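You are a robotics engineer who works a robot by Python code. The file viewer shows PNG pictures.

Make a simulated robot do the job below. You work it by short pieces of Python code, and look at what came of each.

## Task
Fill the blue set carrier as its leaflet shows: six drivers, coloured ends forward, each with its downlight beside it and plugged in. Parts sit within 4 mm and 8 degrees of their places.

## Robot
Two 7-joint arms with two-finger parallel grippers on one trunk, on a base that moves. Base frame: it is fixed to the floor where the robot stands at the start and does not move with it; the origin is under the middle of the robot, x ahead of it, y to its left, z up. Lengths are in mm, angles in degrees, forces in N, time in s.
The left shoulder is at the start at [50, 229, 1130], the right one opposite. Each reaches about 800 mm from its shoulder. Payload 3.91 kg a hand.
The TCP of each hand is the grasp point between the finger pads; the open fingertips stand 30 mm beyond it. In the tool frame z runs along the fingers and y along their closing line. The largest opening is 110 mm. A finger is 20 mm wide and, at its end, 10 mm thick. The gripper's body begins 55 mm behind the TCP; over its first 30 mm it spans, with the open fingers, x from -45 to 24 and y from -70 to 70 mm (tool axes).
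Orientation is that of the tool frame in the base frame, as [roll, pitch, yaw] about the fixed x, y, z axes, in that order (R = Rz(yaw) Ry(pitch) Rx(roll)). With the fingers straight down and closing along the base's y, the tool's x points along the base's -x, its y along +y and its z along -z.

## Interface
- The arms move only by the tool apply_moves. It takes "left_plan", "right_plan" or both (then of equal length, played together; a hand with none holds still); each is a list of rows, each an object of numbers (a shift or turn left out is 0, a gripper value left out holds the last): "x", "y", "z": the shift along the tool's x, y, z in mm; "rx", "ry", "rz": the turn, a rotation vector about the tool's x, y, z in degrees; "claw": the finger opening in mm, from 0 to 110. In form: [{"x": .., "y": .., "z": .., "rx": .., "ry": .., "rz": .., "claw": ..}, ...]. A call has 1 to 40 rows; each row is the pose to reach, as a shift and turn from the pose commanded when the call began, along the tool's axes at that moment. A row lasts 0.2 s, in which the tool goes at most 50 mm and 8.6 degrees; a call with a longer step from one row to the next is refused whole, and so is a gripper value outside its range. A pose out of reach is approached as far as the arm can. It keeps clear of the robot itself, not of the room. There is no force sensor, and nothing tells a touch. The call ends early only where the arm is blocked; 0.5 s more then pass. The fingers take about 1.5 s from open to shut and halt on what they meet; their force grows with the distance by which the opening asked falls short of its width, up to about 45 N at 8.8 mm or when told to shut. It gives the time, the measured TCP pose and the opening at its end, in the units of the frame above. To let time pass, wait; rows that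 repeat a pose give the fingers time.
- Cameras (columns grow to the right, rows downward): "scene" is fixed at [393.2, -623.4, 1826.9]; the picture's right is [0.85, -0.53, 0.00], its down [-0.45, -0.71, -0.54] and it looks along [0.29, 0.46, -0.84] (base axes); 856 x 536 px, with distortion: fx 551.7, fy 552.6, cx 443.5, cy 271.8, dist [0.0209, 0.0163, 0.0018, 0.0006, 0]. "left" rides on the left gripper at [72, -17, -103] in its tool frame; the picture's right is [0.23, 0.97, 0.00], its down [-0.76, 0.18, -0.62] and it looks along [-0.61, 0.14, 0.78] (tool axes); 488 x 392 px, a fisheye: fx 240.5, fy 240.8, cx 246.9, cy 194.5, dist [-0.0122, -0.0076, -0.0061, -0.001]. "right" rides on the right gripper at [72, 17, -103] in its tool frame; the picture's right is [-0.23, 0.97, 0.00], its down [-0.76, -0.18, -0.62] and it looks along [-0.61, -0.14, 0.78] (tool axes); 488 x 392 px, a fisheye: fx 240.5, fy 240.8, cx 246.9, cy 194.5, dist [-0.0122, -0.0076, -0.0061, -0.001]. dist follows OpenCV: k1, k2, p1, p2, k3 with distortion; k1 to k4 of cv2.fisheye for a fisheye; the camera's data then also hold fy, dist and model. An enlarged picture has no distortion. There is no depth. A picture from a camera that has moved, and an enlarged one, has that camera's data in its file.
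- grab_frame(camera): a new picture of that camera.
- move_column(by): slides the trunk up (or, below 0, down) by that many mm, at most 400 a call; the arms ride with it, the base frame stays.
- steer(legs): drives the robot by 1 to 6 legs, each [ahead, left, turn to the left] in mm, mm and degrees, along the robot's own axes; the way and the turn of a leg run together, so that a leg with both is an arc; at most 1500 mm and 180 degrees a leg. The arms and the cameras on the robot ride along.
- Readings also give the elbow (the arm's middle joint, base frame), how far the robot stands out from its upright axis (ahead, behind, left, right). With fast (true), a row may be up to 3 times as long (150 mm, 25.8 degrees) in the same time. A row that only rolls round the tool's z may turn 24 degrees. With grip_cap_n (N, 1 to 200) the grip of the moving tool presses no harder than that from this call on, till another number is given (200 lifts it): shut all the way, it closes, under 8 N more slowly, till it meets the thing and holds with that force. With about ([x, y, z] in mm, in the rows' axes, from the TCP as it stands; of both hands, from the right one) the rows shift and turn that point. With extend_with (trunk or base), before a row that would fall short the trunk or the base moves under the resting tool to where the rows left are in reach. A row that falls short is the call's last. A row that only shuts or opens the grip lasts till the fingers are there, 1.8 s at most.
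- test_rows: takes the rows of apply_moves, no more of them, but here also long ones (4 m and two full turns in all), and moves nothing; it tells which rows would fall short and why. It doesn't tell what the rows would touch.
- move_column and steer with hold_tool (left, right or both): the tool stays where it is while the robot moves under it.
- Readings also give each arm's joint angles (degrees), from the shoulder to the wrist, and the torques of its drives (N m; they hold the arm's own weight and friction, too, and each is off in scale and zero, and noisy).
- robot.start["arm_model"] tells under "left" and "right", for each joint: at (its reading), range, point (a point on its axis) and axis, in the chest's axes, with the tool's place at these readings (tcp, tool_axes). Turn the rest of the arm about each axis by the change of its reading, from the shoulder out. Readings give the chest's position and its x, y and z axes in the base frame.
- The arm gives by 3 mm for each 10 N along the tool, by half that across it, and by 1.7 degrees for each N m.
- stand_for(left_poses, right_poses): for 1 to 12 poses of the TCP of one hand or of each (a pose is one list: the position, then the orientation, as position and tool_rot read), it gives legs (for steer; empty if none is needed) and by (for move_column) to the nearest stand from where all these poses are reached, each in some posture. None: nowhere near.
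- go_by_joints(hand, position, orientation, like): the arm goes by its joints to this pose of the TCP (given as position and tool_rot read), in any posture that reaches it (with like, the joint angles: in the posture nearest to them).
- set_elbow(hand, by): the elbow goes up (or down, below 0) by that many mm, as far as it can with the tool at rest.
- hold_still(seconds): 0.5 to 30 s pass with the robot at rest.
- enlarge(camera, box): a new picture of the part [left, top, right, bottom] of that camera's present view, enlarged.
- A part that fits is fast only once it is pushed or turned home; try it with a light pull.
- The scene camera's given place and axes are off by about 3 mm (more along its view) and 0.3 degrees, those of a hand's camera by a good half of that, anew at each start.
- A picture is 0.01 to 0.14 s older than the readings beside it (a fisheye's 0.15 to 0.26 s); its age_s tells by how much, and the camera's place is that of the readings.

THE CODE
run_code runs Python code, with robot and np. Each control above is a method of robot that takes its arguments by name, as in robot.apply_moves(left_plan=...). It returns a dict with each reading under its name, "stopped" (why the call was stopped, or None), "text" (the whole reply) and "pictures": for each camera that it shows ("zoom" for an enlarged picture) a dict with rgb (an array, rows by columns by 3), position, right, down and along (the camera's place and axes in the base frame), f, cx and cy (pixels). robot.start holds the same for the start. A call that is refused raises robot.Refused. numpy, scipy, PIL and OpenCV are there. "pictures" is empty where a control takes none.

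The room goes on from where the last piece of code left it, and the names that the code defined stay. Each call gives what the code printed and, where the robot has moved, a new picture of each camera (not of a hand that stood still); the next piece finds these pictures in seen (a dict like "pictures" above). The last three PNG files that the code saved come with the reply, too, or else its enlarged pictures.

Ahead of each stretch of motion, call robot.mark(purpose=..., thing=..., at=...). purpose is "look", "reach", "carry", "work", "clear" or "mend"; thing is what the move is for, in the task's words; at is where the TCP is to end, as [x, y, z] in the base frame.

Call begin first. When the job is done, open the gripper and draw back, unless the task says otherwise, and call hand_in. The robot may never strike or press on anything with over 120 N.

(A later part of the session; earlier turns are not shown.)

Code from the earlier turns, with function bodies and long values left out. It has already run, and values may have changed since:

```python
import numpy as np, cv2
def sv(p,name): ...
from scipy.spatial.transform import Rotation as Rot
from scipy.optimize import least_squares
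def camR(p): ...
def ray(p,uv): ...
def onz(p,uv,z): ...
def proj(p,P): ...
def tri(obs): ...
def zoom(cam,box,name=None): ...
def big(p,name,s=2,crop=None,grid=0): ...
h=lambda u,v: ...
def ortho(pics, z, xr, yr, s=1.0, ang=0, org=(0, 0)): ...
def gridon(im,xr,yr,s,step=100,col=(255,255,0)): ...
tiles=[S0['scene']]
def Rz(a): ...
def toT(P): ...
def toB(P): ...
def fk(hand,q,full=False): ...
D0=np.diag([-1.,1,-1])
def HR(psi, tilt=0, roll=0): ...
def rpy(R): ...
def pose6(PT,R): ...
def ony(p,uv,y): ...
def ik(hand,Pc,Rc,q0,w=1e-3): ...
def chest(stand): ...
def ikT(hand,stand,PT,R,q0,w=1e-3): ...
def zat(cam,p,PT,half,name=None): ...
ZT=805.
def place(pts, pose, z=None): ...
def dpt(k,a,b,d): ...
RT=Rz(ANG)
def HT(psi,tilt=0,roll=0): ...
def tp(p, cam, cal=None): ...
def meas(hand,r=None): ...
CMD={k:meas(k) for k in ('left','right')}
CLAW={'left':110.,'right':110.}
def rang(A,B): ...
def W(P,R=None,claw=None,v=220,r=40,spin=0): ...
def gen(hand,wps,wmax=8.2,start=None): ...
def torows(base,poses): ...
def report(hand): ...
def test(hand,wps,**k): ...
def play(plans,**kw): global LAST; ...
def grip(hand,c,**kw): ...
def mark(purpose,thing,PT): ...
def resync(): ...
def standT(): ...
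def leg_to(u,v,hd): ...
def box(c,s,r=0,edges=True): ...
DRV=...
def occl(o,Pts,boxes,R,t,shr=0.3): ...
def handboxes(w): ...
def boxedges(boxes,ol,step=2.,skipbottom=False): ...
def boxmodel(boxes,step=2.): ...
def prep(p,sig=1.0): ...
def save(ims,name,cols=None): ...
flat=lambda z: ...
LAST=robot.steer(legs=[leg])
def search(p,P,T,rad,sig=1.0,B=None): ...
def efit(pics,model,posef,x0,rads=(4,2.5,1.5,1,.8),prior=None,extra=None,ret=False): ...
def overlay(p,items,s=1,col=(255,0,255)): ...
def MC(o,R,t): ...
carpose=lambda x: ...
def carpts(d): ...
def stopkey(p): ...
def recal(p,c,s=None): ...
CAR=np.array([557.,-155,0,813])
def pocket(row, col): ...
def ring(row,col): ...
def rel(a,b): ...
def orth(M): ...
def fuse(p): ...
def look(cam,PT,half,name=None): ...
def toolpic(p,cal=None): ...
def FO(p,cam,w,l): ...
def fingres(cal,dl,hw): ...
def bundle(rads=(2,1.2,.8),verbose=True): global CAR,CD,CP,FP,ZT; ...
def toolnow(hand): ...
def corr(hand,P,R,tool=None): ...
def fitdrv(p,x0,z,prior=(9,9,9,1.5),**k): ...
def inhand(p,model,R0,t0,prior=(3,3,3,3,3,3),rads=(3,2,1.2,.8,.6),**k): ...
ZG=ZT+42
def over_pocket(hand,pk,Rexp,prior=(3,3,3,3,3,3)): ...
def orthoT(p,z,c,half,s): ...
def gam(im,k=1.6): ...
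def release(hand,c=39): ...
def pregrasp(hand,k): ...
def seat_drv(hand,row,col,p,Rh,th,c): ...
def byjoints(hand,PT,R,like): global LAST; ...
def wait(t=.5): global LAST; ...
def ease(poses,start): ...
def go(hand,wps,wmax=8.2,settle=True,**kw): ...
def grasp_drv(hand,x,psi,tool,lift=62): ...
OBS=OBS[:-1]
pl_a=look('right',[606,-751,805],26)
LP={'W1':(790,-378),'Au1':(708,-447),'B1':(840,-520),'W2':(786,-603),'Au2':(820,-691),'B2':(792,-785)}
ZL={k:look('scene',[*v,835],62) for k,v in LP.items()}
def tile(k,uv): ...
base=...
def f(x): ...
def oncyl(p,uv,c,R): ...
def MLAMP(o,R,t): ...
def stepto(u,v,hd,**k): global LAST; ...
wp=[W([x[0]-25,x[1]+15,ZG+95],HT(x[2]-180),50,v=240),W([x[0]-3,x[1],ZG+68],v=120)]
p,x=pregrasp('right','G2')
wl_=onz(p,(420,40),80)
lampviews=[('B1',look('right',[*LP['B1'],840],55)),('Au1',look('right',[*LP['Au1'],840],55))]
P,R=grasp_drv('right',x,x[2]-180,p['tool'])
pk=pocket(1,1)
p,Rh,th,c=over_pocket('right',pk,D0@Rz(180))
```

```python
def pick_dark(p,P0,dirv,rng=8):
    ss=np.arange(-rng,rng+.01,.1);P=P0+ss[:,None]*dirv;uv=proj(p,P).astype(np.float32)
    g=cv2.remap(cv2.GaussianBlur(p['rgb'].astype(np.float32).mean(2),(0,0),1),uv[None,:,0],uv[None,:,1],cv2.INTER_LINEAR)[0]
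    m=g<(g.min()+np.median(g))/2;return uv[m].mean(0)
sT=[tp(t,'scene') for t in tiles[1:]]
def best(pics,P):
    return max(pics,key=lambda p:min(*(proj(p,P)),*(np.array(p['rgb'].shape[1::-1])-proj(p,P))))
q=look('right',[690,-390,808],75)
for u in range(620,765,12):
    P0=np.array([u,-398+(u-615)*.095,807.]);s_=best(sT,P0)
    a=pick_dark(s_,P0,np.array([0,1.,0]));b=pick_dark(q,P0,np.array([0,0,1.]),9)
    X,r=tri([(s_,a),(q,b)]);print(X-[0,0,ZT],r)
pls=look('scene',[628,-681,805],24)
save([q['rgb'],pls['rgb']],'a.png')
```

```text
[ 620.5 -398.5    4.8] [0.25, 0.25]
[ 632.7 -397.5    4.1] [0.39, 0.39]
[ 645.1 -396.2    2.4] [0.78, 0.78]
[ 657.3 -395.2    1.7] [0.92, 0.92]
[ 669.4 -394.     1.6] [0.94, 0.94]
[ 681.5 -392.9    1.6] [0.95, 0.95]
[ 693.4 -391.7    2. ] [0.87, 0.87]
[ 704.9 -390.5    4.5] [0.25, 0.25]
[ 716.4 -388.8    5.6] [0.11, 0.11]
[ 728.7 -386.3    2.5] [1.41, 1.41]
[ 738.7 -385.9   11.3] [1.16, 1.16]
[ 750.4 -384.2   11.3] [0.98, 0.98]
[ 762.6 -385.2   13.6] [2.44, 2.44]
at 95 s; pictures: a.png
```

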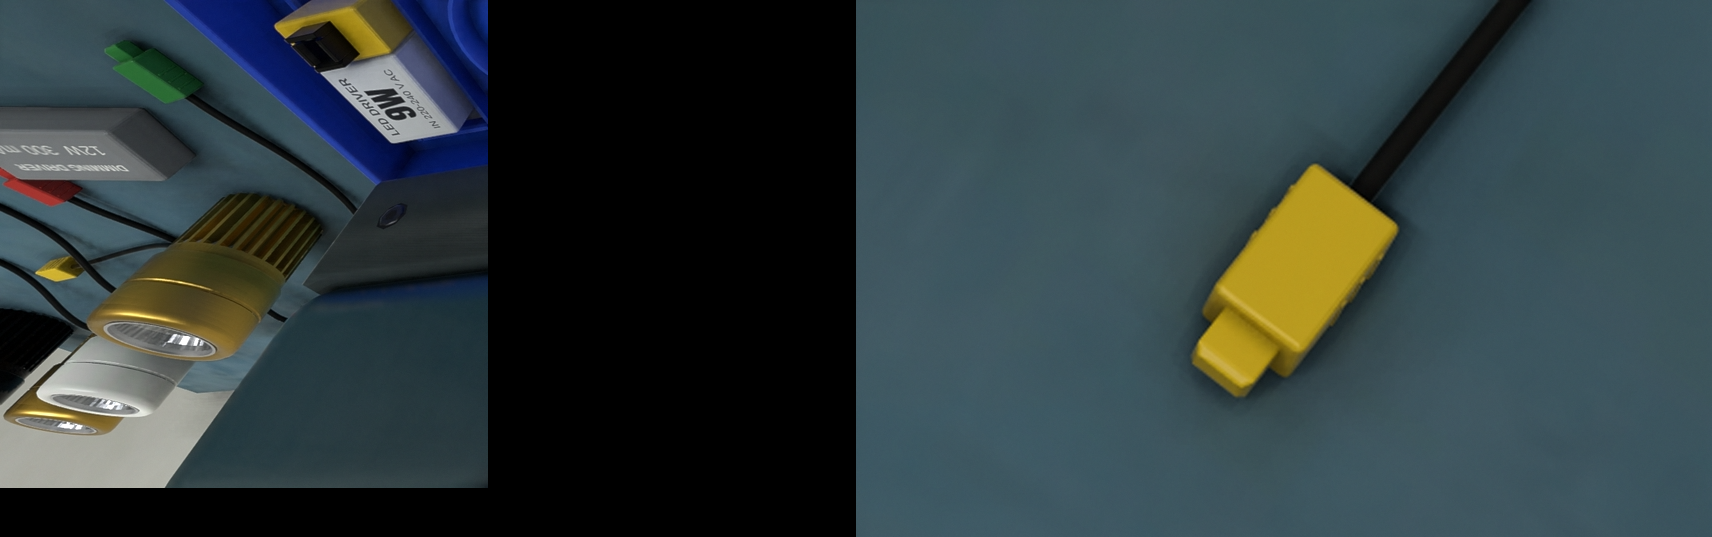

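```python
LD=np.array([21.8,65.5,28.5,69.,4.5])  # lens R, lens z, body R, top z, rounding
def lamp_pts(ol,d,mask=None):
    Rl,zl,R_,H_,rr=d;a=np.radians(np.arange(0,360,4));g=np.c_[np.cos(a),np.sin(a),0*a];e=np.c_[-g[:,1],g[:,0],0*a]
    P1=g*Rl+[0,0,zl]
    c0=g*(R_-rr)+[0,0,H_-rr];n=np.cross(e,c0-ol);n/=np.linalg.norm(n,axis=1,keepdims=True)
    n*=np.sign((n*g).sum(1)+n[:,2])[:,None];k=((n*g).sum(1)>.03)&(n[:,2]>.03)
    P2=c0+n*rr
    D=np.hypot(*ol[:2]);b=np.arctan2(ol[1],ol[0]);da=np.arccos(min(R_/D,1));zs=np.arange(42,62,2.)
    P3=np.array([[R_*np.cos(b+s*da),R_*np.sin(b+s*da),z] for s in(1,-1) for z in zs])
    P=np.r_[P1,P2,P3];T=np.r_[e,e,np.tile([0,0,1.],(len(P3),1))]
    far=(g[:,:2]@ol[:2])/D<.5
    m=np.r_[far,k,np.ones(len(P3),bool)] if mask is None else mask
    return P[m],T[m],m
def MLAMP(o,R,t): return lamp_pts((o-t)@R,LD)[:2]
lv=[(k,ZL[k]) for k in LP]+lampviews[:1];ks=list(LP)
x=np.r_[LD,np.concatenate([LP[k] for k in ks]),0,0]
for rad in (3,2,1.2,.8):
    M=[]
    for j,(k,q) in enumerate(lv):
        def tt(x,j=j,k=k): return np.r_[x[5+2*ks.index(k):][:2]+(x[-2:] if j==6 else 0),ZT]
        Pl,Tl,m=lamp_pts(q['position']-tt(x),x[:5]);sc=q['f']/((tt(x)+[0,0,60]-q['position'])@q['along'])
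        e,n,w,ok=search(q,Pl+tt(x),Tl,rad*sc);M.append((q,tt,m,e,n,w*ok,sc))
    f=lambda x:np.concatenate([((proj(q,lamp_pts(q['position']-tt(x),x[:5],m)[0]+tt(x))-e)*n).sum(1)*w/sc for q,tt,m,e,n,w,sc in M]+[x[-2:]*.3,[(x[1]-66.5)*.5]])
    x=least_squares(f,x,loss='cauchy',f_scale=rad*.3).x
print(x,np.median(np.abs(f(x))));LD=x[:5].copy()
for i,k in enumerate(ks): LP[k]=x[5+2*i:][:2].copy()
save([overlay(ZL[k],[(MLAMP,np.eye(3),np.r_[LP[k],ZT])])[50:538,200:688] for k in ('W1','Au2')]+[overlay(lv[6][1],[(MLAMP,np.eye(3),np.r_[LP['B1']+x[-2:],ZT])])],'a.png')
# plug size from the scene close-up (x offset 856) and the hand close-up
def plugpt(k,d):
    Lb,Wb,Tb,Ln,Wn,Tn=d
    a,b,c=k[1:];return [a*Lb/2,b*Wb/2,c*Tb/2+Tb/2] if k[0]=='B' else [Lb/2+Ln*a,b*Wn/2,c*Tn/2+Tb/2]
ob=[(pls,('B',-1,-1,1),(1314-856,162)),(pls,('B',-1,1,1),(1401-856,226)),(pls,('B',1,-1,1),(1211-856,288)),(pls,('B',1,1,1),(1299-856,352)),(pls,('B',1,1,-1),(1287-856,380)),(pls,('B',1,-1,-1),(1201-856,313)),
    (pls,('N',0,-1,1),(1224-856,305)),(pls,('N',0,1,1),(1280-856,346)),(pls,('N',1,1,-1),(1242-856,400)),(pls,('N',1,-1,-1),(1188-856,359))]
ob2=[(pl_a,('B',-1,-1,1),(333,236)),(pl_a,('B',-1,1,1),(293,320)),(pl_a,('B',1,-1,1),(172,238)),(pl_a,('B',1,1,1),(136,321)),(pl_a,('B',1,-1,-1),(139,208)),(pl_a,('B',-1,-1,-1),(297,207)),(pl_a,('N',0,-1,1),(158,246)),(pl_a,('N',0,1,1),(135,299)),(pl_a,('N',1,-1,-1),(92,229)),(pl_a,('N',1,1,1),(85,299))]
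f=lambda x:np.concatenate([(proj(q,place(plugpt(k,x[:6]),x[6+3*i:9+3*i],ZT))-uv) for i,o in enumerate((ob,ob2)) for q,k,uv in o])
s=least_squares(f,[22,13,10,8,8.6,5.6,630,-681,177,608,-751,168]);print(s.x,s.fun.std())
```

```text
[  21.8   68.2   29.4   69.2    5.   790.8 -381.7  708.2 -452.1  838.2 -522.4  784.7 -605.6  819.3 -692.3  790.9 -787.8    0.6    0.9] 0.108894111218301
[  21.9   12.8    9.     6.8    8.2    4.7  629.  -682.8  177.2  605.6 -751.4  169.5] 1.1715629739079285
at 95 s; pictures: a.png
```

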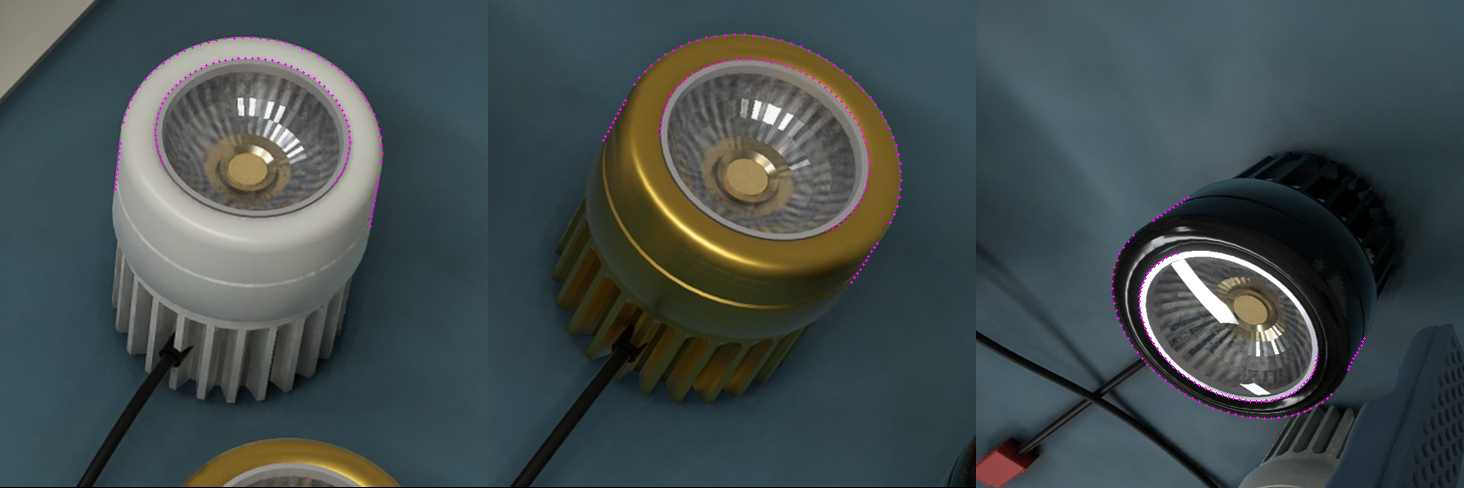

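```python
LH=69.2;LR=29.4;ZF=803.5
GH={'W1':184.6,'W2':178.5,'Au1':271,'B1':186,'Au2':177,'B2':169}
def gland_dir(k):
    c=LP[k];q=ZL[k];a=np.radians(GH[k]+np.arange(-25,25,.25));out=[]
    for r in (37,42):
        P=np.c_[c[0]+r*np.cos(a),c[1]+r*np.sin(a),np.full(len(a),ZT+12.3)];uv=proj(q,P).astype(np.float32)
        g=cv2.remap(q['rgb'].astype(np.float32).mean(2),uv[None,:,0],uv[None,:,1],cv2.INTER_LINEAR)[0];m=g<(g.min()+np.median(g))/2
        out.append(np.degrees(a[m].mean()))
    return np.array(out)
for k in LP: print(k,gland_dir(k))
qn=np.array([75,35,-80,95,-100,95,-50.])
for stC in [(180,-295,36,1128),(180,-295,36,1200)]:
    print(stC);c_,Rc_=chest(stC)
    for nm,P_,R_ in [('B2',[791,-788,870],HT(-100)),('Au2',[819,-692,870],HT(-90)),('Au1',[708,-452,870],HT(0)),('W1',[791,-382,870],HT(-45)),('rb1',ring(1,0)+[0,0,60],HT(-90)),('rf3',ring(0,2)+[0,0,60],HT(-90)),('hang3',[450,-222,1100],HT(-90)),('hang3l',[450,-222,1000],HT(-90)),('mid',[560,-400,1100],HT(-90)),('hang1',[450,38,1100],HT(-90)),('hangb1',[520,38,1100],HT(-90))]:
        q,e=ikT('right',stC,P_,RT@R_,qn,w=.003);print('  ',nm,q.round(0),round(e,1),Rc_.T@(toB(P_)-c_))
```

```text
W1 [184.6 184.7]
Au1 [276.2 275.8]
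B1 [186.5 186.5]
W2 [179.1 179.2]
Au2 [177. 177.]
B2 [169.2 169.3]
(180, -295, 36, 1128)
   B2 [ 77. 100. -97.  57. -77.  75. -89.] 0.0 [ 204.5 -758.  -258. ]
   Au2 [ 73.  96. -89.  68. -82.  76. -83.] 0.0 [ 283.6 -696.8 -258. ]
   Au1 [  71.   92.  -85.  116.  -95.   78. -120.] 0.0 [ 334.9 -437.4 -258. ]
   W1 [ 71.  72. -78.  94. -96.  84. -78.] 0.0 [ 443.2 -429.5 -258. ]
   rb1 [  77.    1.  -80.   56. -106.   91.   -0.] 0.0 [ 546.9   14.7 -256.4]
   rf3 [  63.   43.  -77.  133. -108.   98.   32.] 0.0 [ 304.9 -130.9 -256.4]
   hang3 [111.  35. -74. 130. -58. 100.  46.] 0.0 [261.3 -99.6 -28. ]
   hang3l [ 93.  35. -77. 138. -78.  98.  50.] 0.0 [ 261.3  -99.6 -128. ]
   mid [108.  83. -68. 136. -57. 115.   7.] 0.0 [ 245.7 -308.3  -28. ]
   hang1 [105.  -7. -78.  70. -79. 105.  26.] 0.0 [414.2 110.7 -28. ]
   hangb1 [104.  -3. -79.  63. -82. 105.  15.] 0.0 [470.8  69.6 -28. ]
(180, -295, 36, 1200)
   B2 [  63.   93. -103.   51.  -61.   61.  -95.] 0.0 [ 204.5 -758.  -330. ]
   Au2 [ 63.  91. -94.  63. -74.  63. -86.] 0.0 [ 283.6 -696.8 -330. ]
   Au1 [  64.   87.  -90.  111. -101.   66. -118.] 0.0 [ 334.9 -437.4 -330. ]
   W1 [ 64.  69. -82.  89. -99.  74. -78.] 0.0 [ 443.2 -429.5 -330. ]
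   rb1 [  71.   -1.  -82.   50. -110.   84.   -4.] 0.0 [ 546.9   14.7 -328.4]
   rf3 [  53.   43.  -81.  127. -121.   93.   28.] 0.0 [ 304.9 -130.9 -328.4]
   hang3 [ 99.  36. -77. 136. -71.  97.  49.] 0.0 [ 261.3  -99.6 -100. ]
   hang3l [ 73.  35. -77. 140. -97. 102.  48.] 0.0 [ 261.3  -99.6 -200. ]
   mid [ 90.  90. -65. 143. -70. 104.   3.] 0.0 [ 245.7 -308.3 -100. ]
   hang1 [102.  -5. -87.  76. -79.  95.  28.] 0.0 [ 414.2  110.7 -100. ]
   hangb1 [ 94.  -1. -78.  70. -91. 103.  17.] 0.0 [ 470.8   69.6 -100. ]
at 95 s; pictures: none, as the robot has not moved
```

```python
GH={'W1':184.6,'W2':179.2,'Au1':276,'B1':186.5,'Au2':177,'B2':169.2}
mark('clear','green driver',[640,-260,960])
release('right')
P=CMD['right'][0]
go('right',[W(P+[0,0,55],v=200),W([650,-290,965],HT(-50),70,v=240)],settle=False)
k='W2';x=LP[k]
mark('reach','white downlight',[x[0],x[1],ZT+LH])
stepto(180,-295,36)
def pre_lamp(k,psi,via=()):
    x=LP[k]
    wp=list(via)+[W([x[0]-8,x[1]+12,ZT+LH+75],HT(psi),78,v=240),W([x[0],x[1],ZT+LH+48],v=120)]
    go('right',wp)
    p=look('right',[x[0],x[1],ZT+50],52)
    pf=lambda x:(np.eye(3),np.array(x))
    xx,info=efit([p],MLAMP,pf,[*x,ZT],rads=(4,3,2,1.2,.8),prior=[9,9,.6]);print(k,x,xx,info)
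    save([overlay(p,[(MLAMP,*pf(xx))])],'a.png')
    return p,xx
p,x=pre_lamp('W2',-90)
```

```text
right t 95.8 at [ 614.  -154.5  845.9] err [-0.2  0.2  0.9] [0.12, 0.12, 0.17] w 39.1 q [  76.   26.  -90.  104. -104.   87.  -78.] chest z 1125.7
right t 98.4 at [ 649.7 -292.2  963.5] err [-0.3 -2.2 -1.5] [0.14, -0.01, -0.2] w 72.5 q [ 84.  52. -78. 120. -89.  98. -39.] chest z 1125.7
[ 181.4 -294.8   35.8 1125.5] None [235.4 158.7 990.6] [ 607.  -227.7  964.3]
right t 102.5 at [ 783.1 -605.8  916.6] err [-1.6 -0.2 -1. ] [0.1, 0.1, -0.2] w 78.1 q [ 72. 101. -79.  91. -87.  84. -63.] chest z 1122.3
W2 [ 784.7 -605.6] [ 784.1 -604.2  802.8] n 136 med 0.09
at 103 s; pictures: scene, right, left, a.png
```

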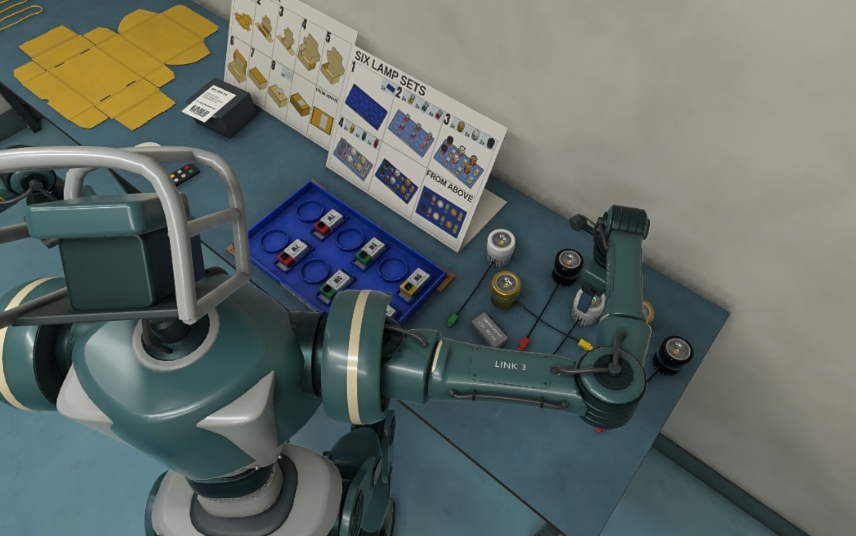

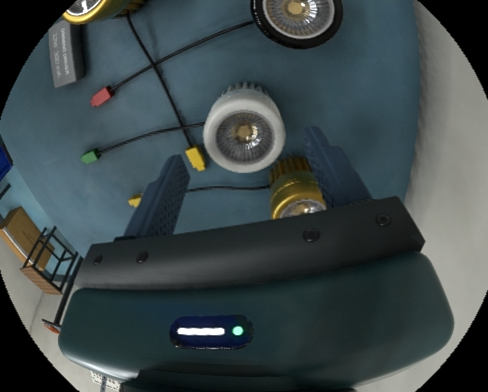

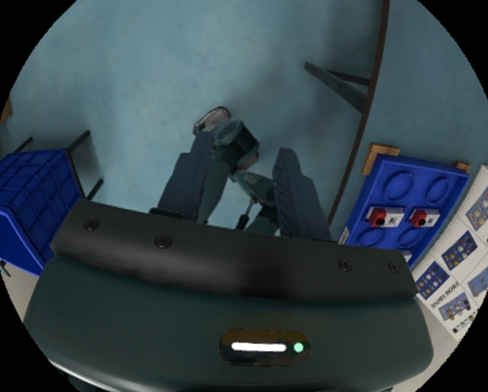

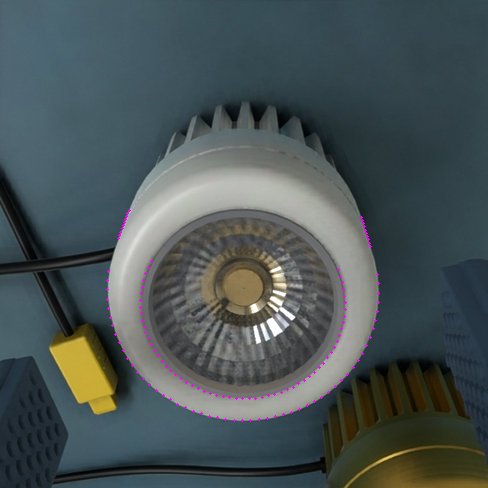

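```python
lampviews.append(('W2',p))
lv=[(k,ZL[k]) for k in LP]+[lampviews[0],lampviews[2]];ks=list(LP)
fins=[(246,102),(219,106),(271,105),(196,118),(296,117),(176,132)]
y=np.r_[LD,np.concatenate([LP[k] for k in ks]),0,0,0,0,27.4]
for rad in (2,1.2,.8):
    M=[]
    for j,(k,q) in enumerate(lv):
        def tt(x,j=j,k=k): return np.r_[x[5+2*ks.index(k):][:2]+(x[17+2*(j-6):][:2] if j>=6 else 0),ZT]
        Pl,Tl,m=lamp_pts(q['position']-tt(y),y[:5]);sc=q['f']/((tt(y)+[0,0,60]-q['position'])@q['along'])
        e,n,w,ok=search(q,Pl+tt(y),Tl,rad*sc);M.append((q,tt,m,e,n,w*ok*(1 if j>=6 else .4),sc))
    def f(x):
        r=[((proj(q,lamp_pts(q['position']-tt(x),x[:5],m)[0]+tt(x))-e)*n).sum(1)*w/sc for q,tt,m,e,n,w,sc in M]+[x[17:21]*.2]
        r.append([np.linalg.norm(onz(p,uv,ZT)[:2]-M[7][1](x)[:2])-x[21] for uv in fins])
        for k in base: r.append([.5*(np.linalg.norm(onz(ZL[k],tile(k,uv),ZT)[:2]-x[5+2*ks.index(k):][:2])-x[21]) for uv in base[k]])
        return np.concatenate(r)
    y=least_squares(f,y,loss='cauchy',f_scale=rad*.4).x
print(y,np.median(np.abs(f(y))),f(y)[-29:]);LD=y[:5].copy();LH=LD[3];LR=LD[2]
for i,k in enumerate(ks): LP[k]=y[5+2*i:][:2].copy()
pf=lambda x:(np.eye(3),np.array(x))
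x,info=efit([p],MLAMP,pf,[*LP['W2'],ZT],rads=(3,2,1.2,.8),prior=[9,9,.6]);print(x,info)
```

```text
[  21.8   69.5   29.3   69.     2.7  790.  -382.2  707.5 -452.4  837.3 -522.6  784.  -605.8  818.4 -692.4  790.  -787.7    2.7    1.4   -0.     1.    26.4] 0.058052089720053365 [ 0.2  0.4  0.3  0.5 -0.1  0.5  0.5 -0.2 -0.1 -0.1 -0.1  0.1 -0.3  0.1  0.3 -0.2  0.  -0.4  0.  -0.7 -0.3  0.  -0.2  0.1 -0.2 -0.  -0.2 -0.1 -0.2]
[ 784.2 -604.   801.7] n 137 med 0.10
at 103 s; pictures: none, as the robot has not moved
```

```python
def grasp_lamp(x,psi,tool):
    P,R=corr('right',[x[0],x[1],ZT+69],HT(psi),tool)
    go('right',[W(P,R,74,v=130)],settle=False)
    grip('right',0,grip_cap_n=25)
    assert 54<LAST['right_width']<61,'no grip'
    return P,R
def arc(P,R,hd):
    d=np.array([np.cos(np.radians(hd)),np.sin(np.radians(hd)),0]);z=np.array([0,0,1.])
    return [W(P+d*12+z*42,R,v=160),W(P+d*55+z*115,v=200),W(P+d*112+z*180,v=200),W(P+d*122+z*232,v=200)]
P,R=grasp_lamp(x,-90,p['tool'])
r0=ring(0,1)
wp=arc(P,R,GH['W2'])
test('right',wp+[W([635,-400,1101]),W([520,-160,1101]),W([452,r0[1],1095],HT(-89)),W([452,r0[1],1000]),W([r0[0],r0[1],905]),W([r0[0],r0[1],872])])
mark('carry','white downlight',[r0[0],r0[1],ZF+69])
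go('right',wp)
Pm=meas('right')[0]
a=look('right',Pm+[-55,0,-150],90);b=look('scene',Pm+[-55,0,-130],110)
save([a['rgb'],b['rgb']],'a.png')
```

```text
right t 103.7 at [ 787.1 -604.3  868.8] err [ 1.5 -1.  -0.1] [0.14, 0.1, -0.35] w 74.4 q [ 68.  99. -84.  90. -87.  75. -63.] chest z 1122.3
right t 105.1 at [ 786.9 -603.9  868.9] err [ 1.3 -0.6 -0. ] [0.14, 0.1, -0.35] w 58.4 q [ 68.  99. -84.  90. -87.  75. -63.] chest z 1122.3
27 rows: right hand would fall short: row 19, 20, 21, 22, 23, 24, 25, 26, 27 (row 19: joint 2 at its end (1 is at the shoulder); short by 14.0 mm and 0.0 degrees; another posture of the arm reaches the last pose; with extend_with the robot looks for a place from which the rows are in reach)
right t 107.8 at [ 664.2 -599.7 1099.8] err [ 0.6  1.9 -1.1] [-0.06, 0.1, -0.35] w 58.3 q [ 63. 121. -44. 111. -69. 105. -56.] chest z 1124.4
at 109 s; pictures: scene, right, a.png
```

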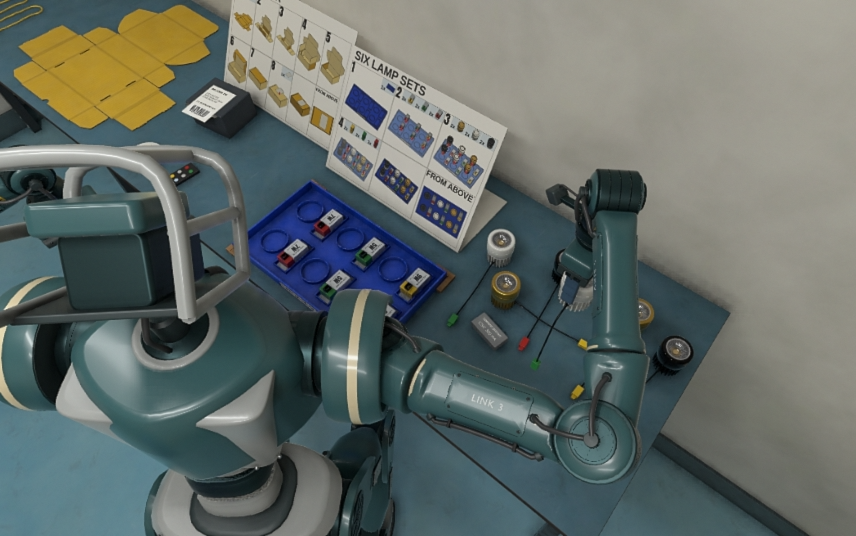

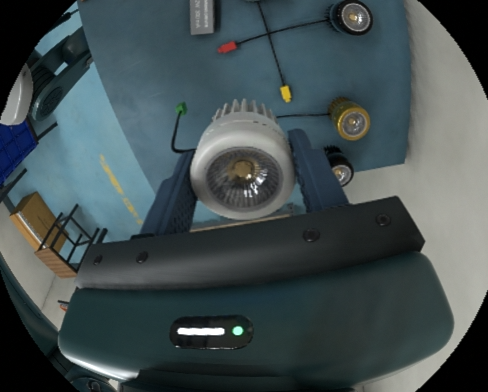

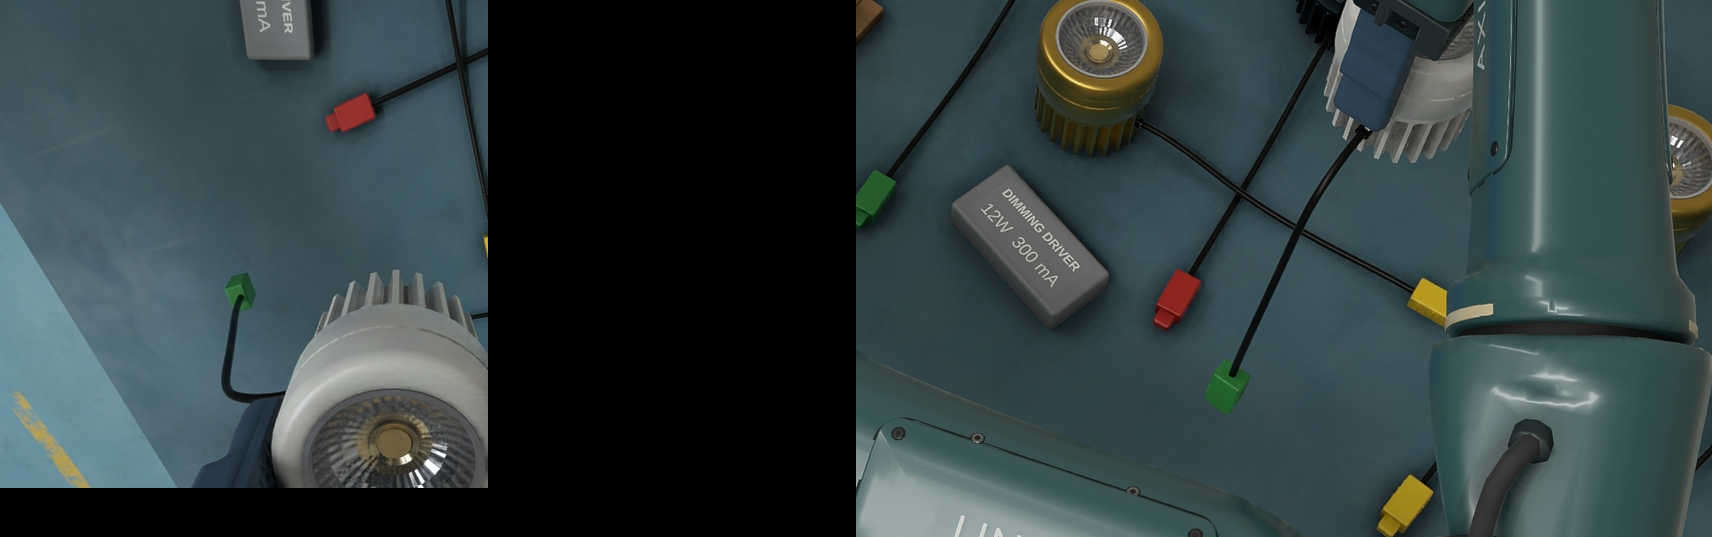

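```python
X,r=tri([(a,(239,298)),(b,(1233-856,374))]);print('plug rear',X,r,'rel. to TCP',X-Pm)
for dz in (0,-60,-100,-140):
    P=CMD['right'][0];d=np.array([0,0,dz])
    print(dz,end=' ');test('right',[W(P+d),W([635,-400,1101+dz]),W([520,-160,1101+dz]),W([452,r0[1],1095+dz],HT(-89)),W([452,r0[1],1000+dz]),W([r0[0],r0[1],905+dz]),W([r0[0],r0[1],872+dz])])
def simj(hand,PT,R,qn,n=8):
    st=standT();q0=np.array(LAST[hand+'_joint angles']);q1,e=ikT(hand,st,PT,RT@R,qn,w=.01);c_,Rc_=chest(st);print(q1,round(e,2))
    for t in np.linspace(0,1,n):
        P,R_,pts=fk(hand,q0+(q1-q0)*t,True);print('  ',toT(c_+Rc_@P),toT(Rc_@R_[:,2]).round(2).tolist(),toT(c_+Rc_@pts[3]))
    return q1
q1=simj('right',[460,r0[1],1095],HT(-89),[100,10,-80,100,-75,102,30])
```

```text
plug rear [ 579.3 -601.4  921.1] [1.4, 1.4] rel. to TCP [ -85.    -1.7 -178.7]
0 20 rows: right hand would fall short: row 12, 13, 14, 15, 16, 17, 18, 19, 20 (row 12: joint 2 at its end (1 is at the shoulder); short by 14.0 mm and 0.0 degrees; another posture of the arm reaches the last pose; with extend_with the robot looks for a place from which the rows are in reach)
-60 22 rows: every row is in reach
-100 22 rows: every row is in reach
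-140 23 rows: every row is in reach
[105.1  14.6 -75.6 103.9 -71.  103.5  38.2] 0.0
   [ 663.5 -602.4 1099.8] [-0.0, -0.0, -1.0] [ 413.2 -745.9 1205.9]
   [ 691.3 -526.4 1068.7] [-0.06, 0.13, -0.99] [ 482.7 -732.7 1162.7]
   [ 701.6 -437.9 1055.3] [-0.13, 0.2, -0.97] [ 549.1 -694.9 1133. ]
   [ 690.7 -346.  1057.1] [-0.18, 0.22, -0.96] [ 605.5 -636.7 1120.1]
   [ 657.6 -259.4 1068.9] [-0.21, 0.19, -0.96] [ 645.5 -564.2 1124.6]
   [ 604.5 -185.2 1083.7] [-0.19, 0.14, -0.97] [ 664.3 -484.1 1144.2]
   [ 536.3 -128.5 1094.4] [-0.12, 0.07, -0.99] [ 658.8 -403.4 1174.3]
   [ 460.   -91.6 1095. ] [-0.0, -0.0, -1.0] [ 628.5 -328.5 1208.4]
at 109 s; pictures: scene
```

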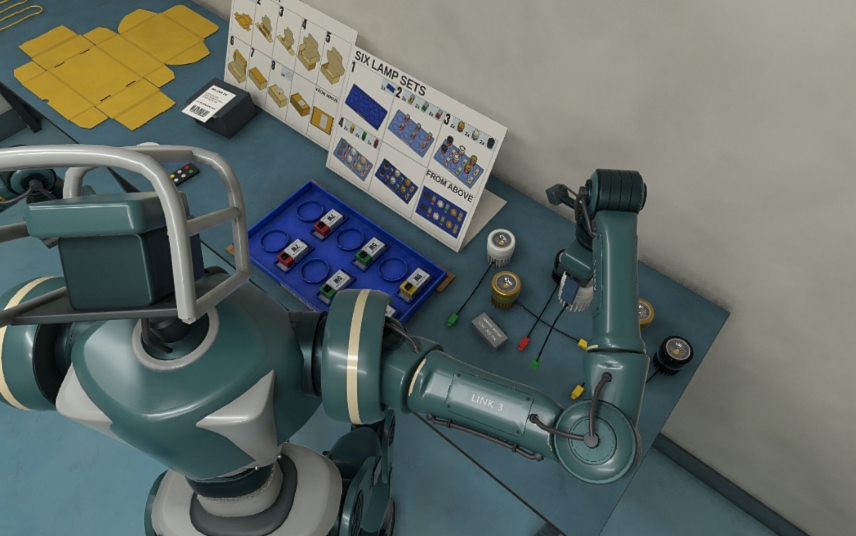

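```python
from scipy.optimize import minimize
def elastica(Lg,mp,g0,obst,th0=None,N=30,L=150.):
    # 2D: s forward, z up; angle from forward, up positive; last link = plug (29 long); weights in cable-mm
    ds=L/N;EI=Lg**3
    def pts(th):
        ln=np.r_[np.full(N,ds),np.full(3,29/3)];t=np.r_[th[:N],[th[N]]*3]
        return np.r_[[g0],g0+np.cumsum(np.c_[np.cos(t),np.sin(t)]*ln[:,None],0)]
    rad=np.r_[np.full(N,1.6),4.5,4.5,4.5,2.5]
    def E(th):
        P=pts(th);d=np.diff(np.r_[0,th]);dl=np.r_[ds/2,np.full(N-1,ds),ds/2]
        e=.5*EI*(d*d/dl).sum()+ds*(P[1:N+1,1]+P[:N,1]).sum()/2+mp*(P[N+1,1]*.7+P[N+2,1]*.3)
        for s0,s1,z0,z1,r in obst:
            q=np.abs(P-[(s0+s1)/2,(z0+z1)/2])-[(s1-s0)/2-r,(z1-z0)/2-r]
            sd=np.linalg.norm(np.maximum(q,0),axis=1)+np.minimum(q.max(1),0)-r-rad
            e+=400*(np.minimum(sd,0)**2).sum()
        return e
    s=minimize(E,np.zeros(N+1) if th0 is None else th0,method='L-BFGS-B',options=dict(maxiter=4000,maxfun=400000))
    return pts(s.x),s.x
for Lg,mp in [(40,30),(45,60),(50,100),(55,150),(65,300)]:
    P_,th=elastica(Lg,mp,np.array([0,0.]),[]);print(Lg,mp,P_[30],np.degrees(th[-1]))
Xs=[]
for ua,ub in [((239,298),(1233-856,374))]: pass
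pa=look('right',X+[0,0,-12],22);pb=look('scene',X+[0,0,-12],24)
save([pa['rgb'],pb['rgb']],'a.png')
```

```text
40 30 [  30.  -138.4] -89.43023101161457
45 60 [  32.7 -137.2] -89.36852759095635
50 100 [  34.6 -136.3] -89.33736386097358
55 150 [  35.8 -135.7] -89.34037399580725
65 300 [  36.6 -135.2] -89.41102540703575
at 109 s; pictures: a.png
```

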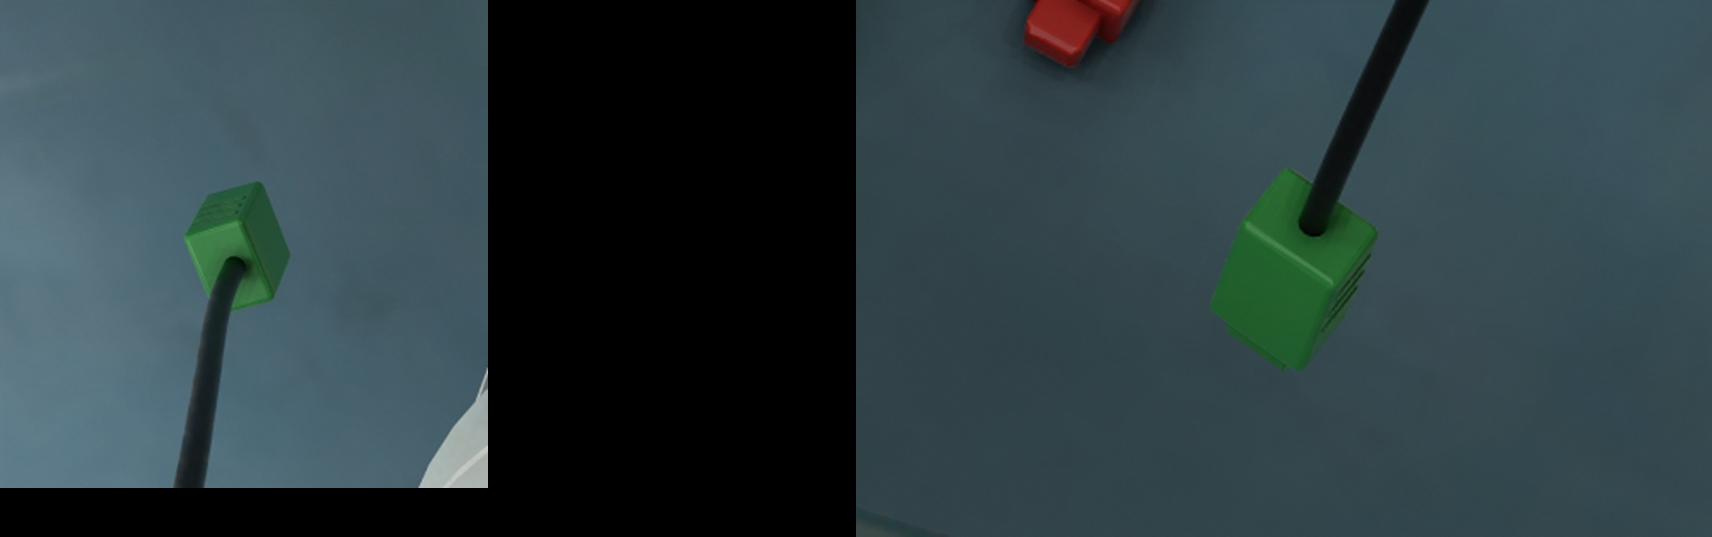

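```python
PLG=[box([0,0,0],[22,13,9.2],.8),box([14.3,0,0],[6.6,8.4,5],.5)]
MP=boxmodel(PLG,1.0)
def plugR(hd,pitch,roll=0): return Rz(hd)@Rot.from_euler('y',pitch,degrees=True).as_matrix()@Rot.from_euler('x',roll,degrees=True).as_matrix()
def fitplug(pics,R0,t0,prior=(5,5,5,15,15,15),rads=(3,2,1.2,.8,.5),**k):
    pf=lambda x:(Rot.from_rotvec(np.radians(x[3:])).as_matrix()@R0,np.array(t0)+x[:3])
    x,info=efit(pics,MP,pf,np.zeros(6),rads=rads,prior=list(prior),**k);R,t=pf(x)
    return R,t,info
def descplug(R,t):
    n=R[:,0];return 'c %s nose %s tilt-from-down %.1f wide %s'%(t.round(1),np.round(n,2).tolist(),np.degrees(np.arccos(-n[2])),np.round(R[:,1],2).tolist())
R_,t_,info=fitplug([pa,pb],plugR(180,80),X+[-2,0,-11],prior=(8,8,8,30,30,30));print(descplug(R_,t_),info)
for q,nm in ((pa,0),(pb,1)):
    R2,t2,info=fitplug([q],R_,t_,prior=(2,2,2,30,30,30));print(descplug(R2,t2),info)
save([overlay(q,[(MP,R_,t_)]) for q in (pa,pb)],'a.png')
def onv(p,uv,v):
    d=ray(p,uv)[0];o=p['position'];return o+d*(v-o[1])/d[1]
g0=Pm+[-29,0,-56.5]
print([ (onv(a,uv,-600.5)-g0)[[0,2]] for uv in [(280,394),(255,397),(238,396),(228,388),(226,372),(230,340),(235,312),(239,298)]])
for Lg,mp in [(55,30),(60,30),(65,60),(70,100),(80,200)]:
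    P_,th=elastica(Lg,mp,np.array([0,0.]),[]);print(Lg,mp,P_[30],np.degrees(th[-1]),P_[[3,6,10,15,22]].tolist().__len__() and P_[[3,6,10,15,22]].round(0).tolist())
```

```text
c [ 576.8 -601.4  909.2] nose [0.07, 0.13, -0.99] tilt-from-down 8.5 wide [0.06, -0.99, -0.13] n 117 med 0.12
c [ 578.3 -600.2  909.4] nose [-0.05, 0.01, -1.0] tilt-from-down 2.8 wide [0.0, -1.0, -0.01] n 86 med 0.12
c [ 586.2 -599.4  886.3] nose [0.12, 0.06, -0.99] tilt-from-down 7.7 wide [0.19, -0.98, -0.04] n 72 med 0.11
[array([-10.5,   2.3]), array([-19.7,   0.4]), array([-26.8,  -3.3]), array([-32.8, -11.9]), array([-37.7, -27.1]), array([-45.5, -61.9]), array([ -53.3, -100.7]), array([ -57. , -123.6])]
55 30 [  52.9 -129.6] -84.43458851775253 [[14.0, -4.0], [25.0, -14.0], [35.0, -32.0], [43.0, -55.0], [49.0, -90.0]]
60 30 [  61.8 -125.8] -81.27550085881916 [[14.0, -4.0], [26.0, -13.0], [38.0, -29.0], [47.0, -52.0], [55.0, -86.0]]
65 60 [  61.3 -125.6] -82.47024340581378 [[14.0, -4.0], [26.0, -13.0], [38.0, -29.0], [47.0, -52.0], [55.0, -86.0]]
70 100 [  60.2 -125.7] -83.53839307924943 [[14.0, -4.0], [26.0, -13.0], [38.0, -29.0], [47.0, -52.0], [55.0, -86.0]]
80 200 [  58.9 -125.9] -84.70973009228351 [[14.0, -4.0], [26.0, -12.0], [38.0, -29.0], [47.0, -52.0], [54.0, -86.0]]
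at 109 s; pictures: a.png
```

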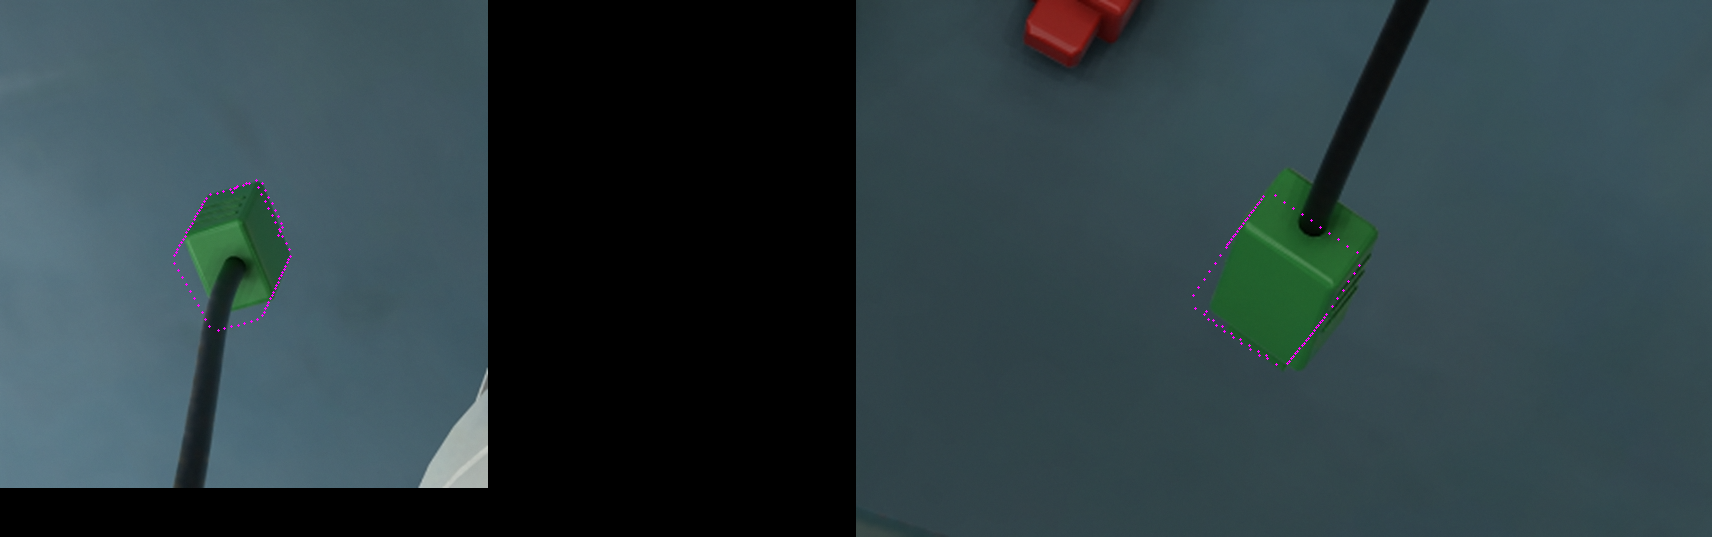

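```python
def draw(P,obst,im,col):
    T=lambda s,z:(int(250+(s)*2.6),int(400-(z-800)*2.6))
    for s0,s1,z0,z1,r in obst: cv2.rectangle(im,T(s0,z0),T(s1,z1),(120,120,120),1)
    cv2.polylines(im,[np.array([T(*q) for q in P[:31]])],False,col,1);cv2.line(im,T(*P[30]),T(*P[-1]),col,6)
imH=np.zeros((720,750,3),np.uint8);imF=imH.copy()
oH=[(-200,101,775,800.4,1),(-100,69.5,800,803.5,0),(65.5,69.5,800,826,1),(28.4,31.4,800,813.5,.5)]   # s measured forward from the front lamp's centre
oF=[(-200,200,775,803.5,1),(110-29.4,110+29.4,800,872.7,3),(28.4,31.4,800,813.5,.5)]
for (Lg,mp),col in zip([(37,20),(42,50),(45,120)],[(255,80,80),(80,255,80),(80,160,255)]):
    th=np.radians(np.r_[[10]*2,[25]*5,[0]*2,[-35]*8,[-80]*14]);P_,th=elastica(Lg,mp,np.array([28.,816]),oH,th);draw(P_,oH,imH,col);print('H',P_[30],np.degrees(th[-1]))
    th=np.radians(np.r_[[10]*1,[52]*15,[0]*12,[-30]*3]);P_,th=elastica(Lg,mp,np.array([28.,816]),oF,th);draw(P_,oF,imF,col);print('F',P_[30],np.degrees(th[-1]))
save([imH,imF],'a.png')
```

```text
H [114.7 738.7] -83.17872358830797
F [145.5 870.5] -23.976640720817745
H [113.7 738.5] -84.58890593582143
F [144.7 869.5] -31.016776767887116
H [111. 738.] -87.26283135856514
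F [144.5 868.5] -39.0840478482605
at 109 s; pictures: a.png
```

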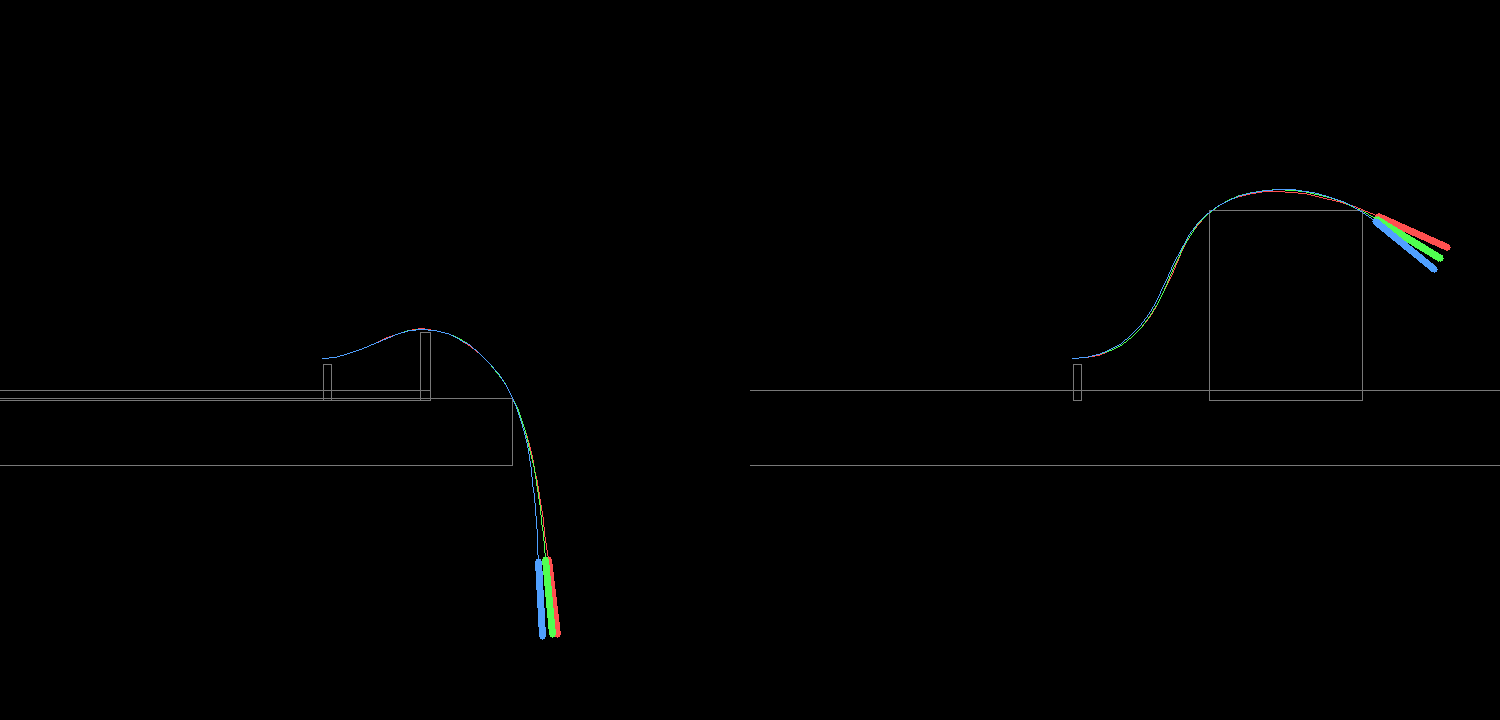

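```python
LAST=robot.move_column(by=85,hold_tool='right');print(LAST['stopped']);resync();report('right')
def front_path(r0,psi,z=1085):
    return [W([452,r0[1],z-15],HT(psi),v=170),W([444,r0[1],1010],v=110),W([458,r0[1],955],v=110),W([r0[0]-8,r0[1],912],v=110),W([r0[0],r0[1],897],v=70)]
wp=[W([640,-420,1092],v=190),W([520,-170,1085],v=190)]+front_path(r0,-89)
test('right',wp+[W([r0[0],r0[1],872])])
```

```text
None
right t 110.9 at [ 664.3 -599.4 1099.9] err [0. 0. 0.] [0.0, 0.0, 0.0] w 58.3 q [ 65. 123. -62. 117. -75.  90. -57.] chest z 1208.3
27 rows: every row is in reach
at 111 s; pictures: scene, left
```

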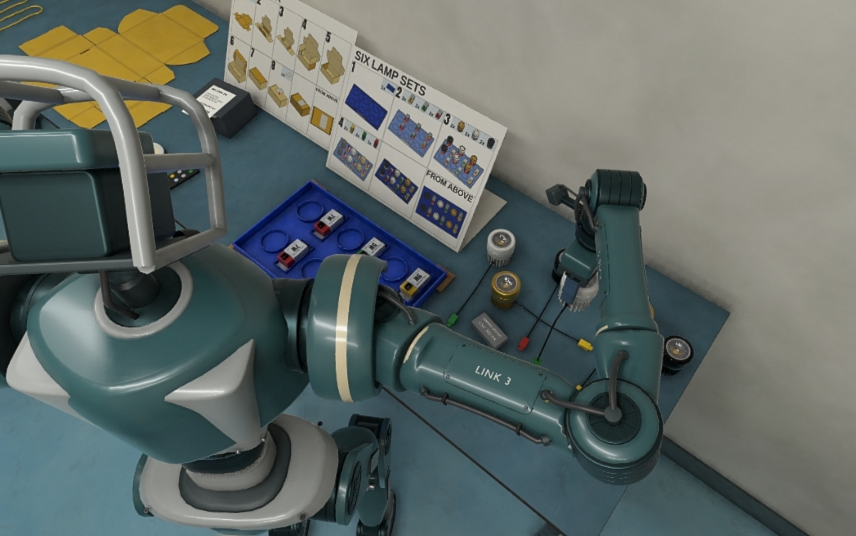

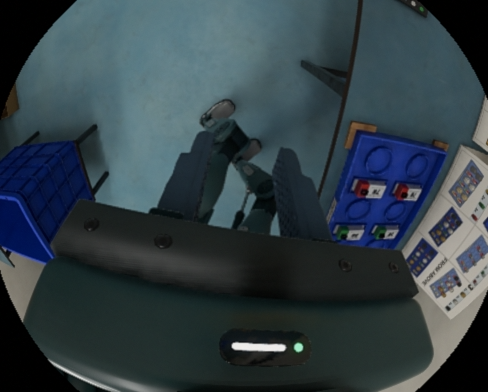

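```python
def gen(hand,wps,wmax=8.2,start=None,sm=12):
    P0,R0=start or CMD[hand];c0=CLAW[hand]
    D=[];Pp,Rp,cp=P0,R0,c0
    for w in wps:
        R=Rp if w['R'] is None else w['R'];c=cp if w['claw'] is None else w['claw']
        rv=Rot.from_matrix(R@Rp.T).as_rotvec();a=np.linalg.norm(rv)
        if w['spin'] and a>1e-3 and rv[2]*w['spin']<0: rv=rv/a*(a-2*np.pi);a=np.linalg.norm(rv)
        L=np.linalg.norm(w['P']-Pp)
        T=max(L/(w['v']*.2),np.degrees(a)/wmax,abs(c-cp)/14.,.3)
        n=max(int(np.ceil(T*10)),1)
        for i in range(1,n+1):
            t=i/n;D.append((Pp+(w['P']-Pp)*t,Rot.from_rotvec(rv*t).as_matrix()@Rp,cp+(c-cp)*t))
        Pp,Rp,cp=w['P'],R,c
    k=sm
    Ps=np.array([P0]+[d[0] for d in D]);Q=Rot.from_matrix(np.array([R0]+[d[1] for d in D])).as_quat();C=np.array([c0]+[d[2] for d in D])
    for i in range(1,len(Q)):
        if Q[i]@Q[i-1]<0:Q[i]*=-1
    A=np.c_[Ps,Q,C]
    if k:
        A=np.r_[np.repeat(A[:1],k,0),A,np.repeat(A[-1:],k,0)]
        A=np.array([A[i:i+k+1].mean(0) for i in range(len(A)-k)])
    n=int(np.ceil((len(A)-1)/10));out=[]
    for i in range(1,n+1):
        t=i*(len(A)-1)/n;j=min(int(t),len(A)-2);a=A[j]+(A[j+1]-A[j])*(t-j)
        out.append((a[:3],Rot.from_quat(a[3:7]).as_matrix(),float(max(a[7],0))))
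    return out
def go(hand,wps,wmax=8.2,settle=True,sm=12,**kw):
    ps=gen(hand,wps,wmax,sm=sm)
    return play({hand:ease(ps,CMD[hand]) if settle else ps},**kw)
def over_ring(r0):
    Pm,Rm=meas('right')
    p=look('right',Pm+[0,0,-25],56)
    Rh,th,im=inhand(p,MLAMP,D0,np.array([0,0,69.]),prior=(3,3,.5,.01,.01,.01))
    Pt,Rt=p['tool'];q=look('right',r0+Rt@[25,0,0],62)
    ex=[([box([0,0,35],[60,60,72])],Rt@Rh,Pt+Rt@th)]+[(DRV,Rz(180),pocket(i,j)-[0,0,8]) for i in (0,1) for j in (0,1,2)]
    c,info=efit([q],MC,carpose,CAR,prior=[1.5,1.5,.1,.5],rads=(2.5,1.5,1,.8),extra=ex);print('carrier',c,info)
    save([im,overlay(q,[(MC,*carpose(c))])],'a.png')
    return p,Rh,th,c
go('right',wp,sm=34)
p,Rh,th,c=over_ring(r0)
```

```text
right t 117.0 at [502.6 -95.1 898. ] err [-1.1 -3.5  1. ] [0.3, 0.01, 0.3] w 58.3 q [  74.   21.  -95.  105. -108.   83.   30.] chest z 1213.4
in hand t [ 0.1  0.4 67.8] rot [-0. -0.  0.] n 80 med 0.13
carrier [ 558.4 -154.8   -0.   815.1] n 48 med 0.07
at 117 s; pictures: scene, right, a.png
```

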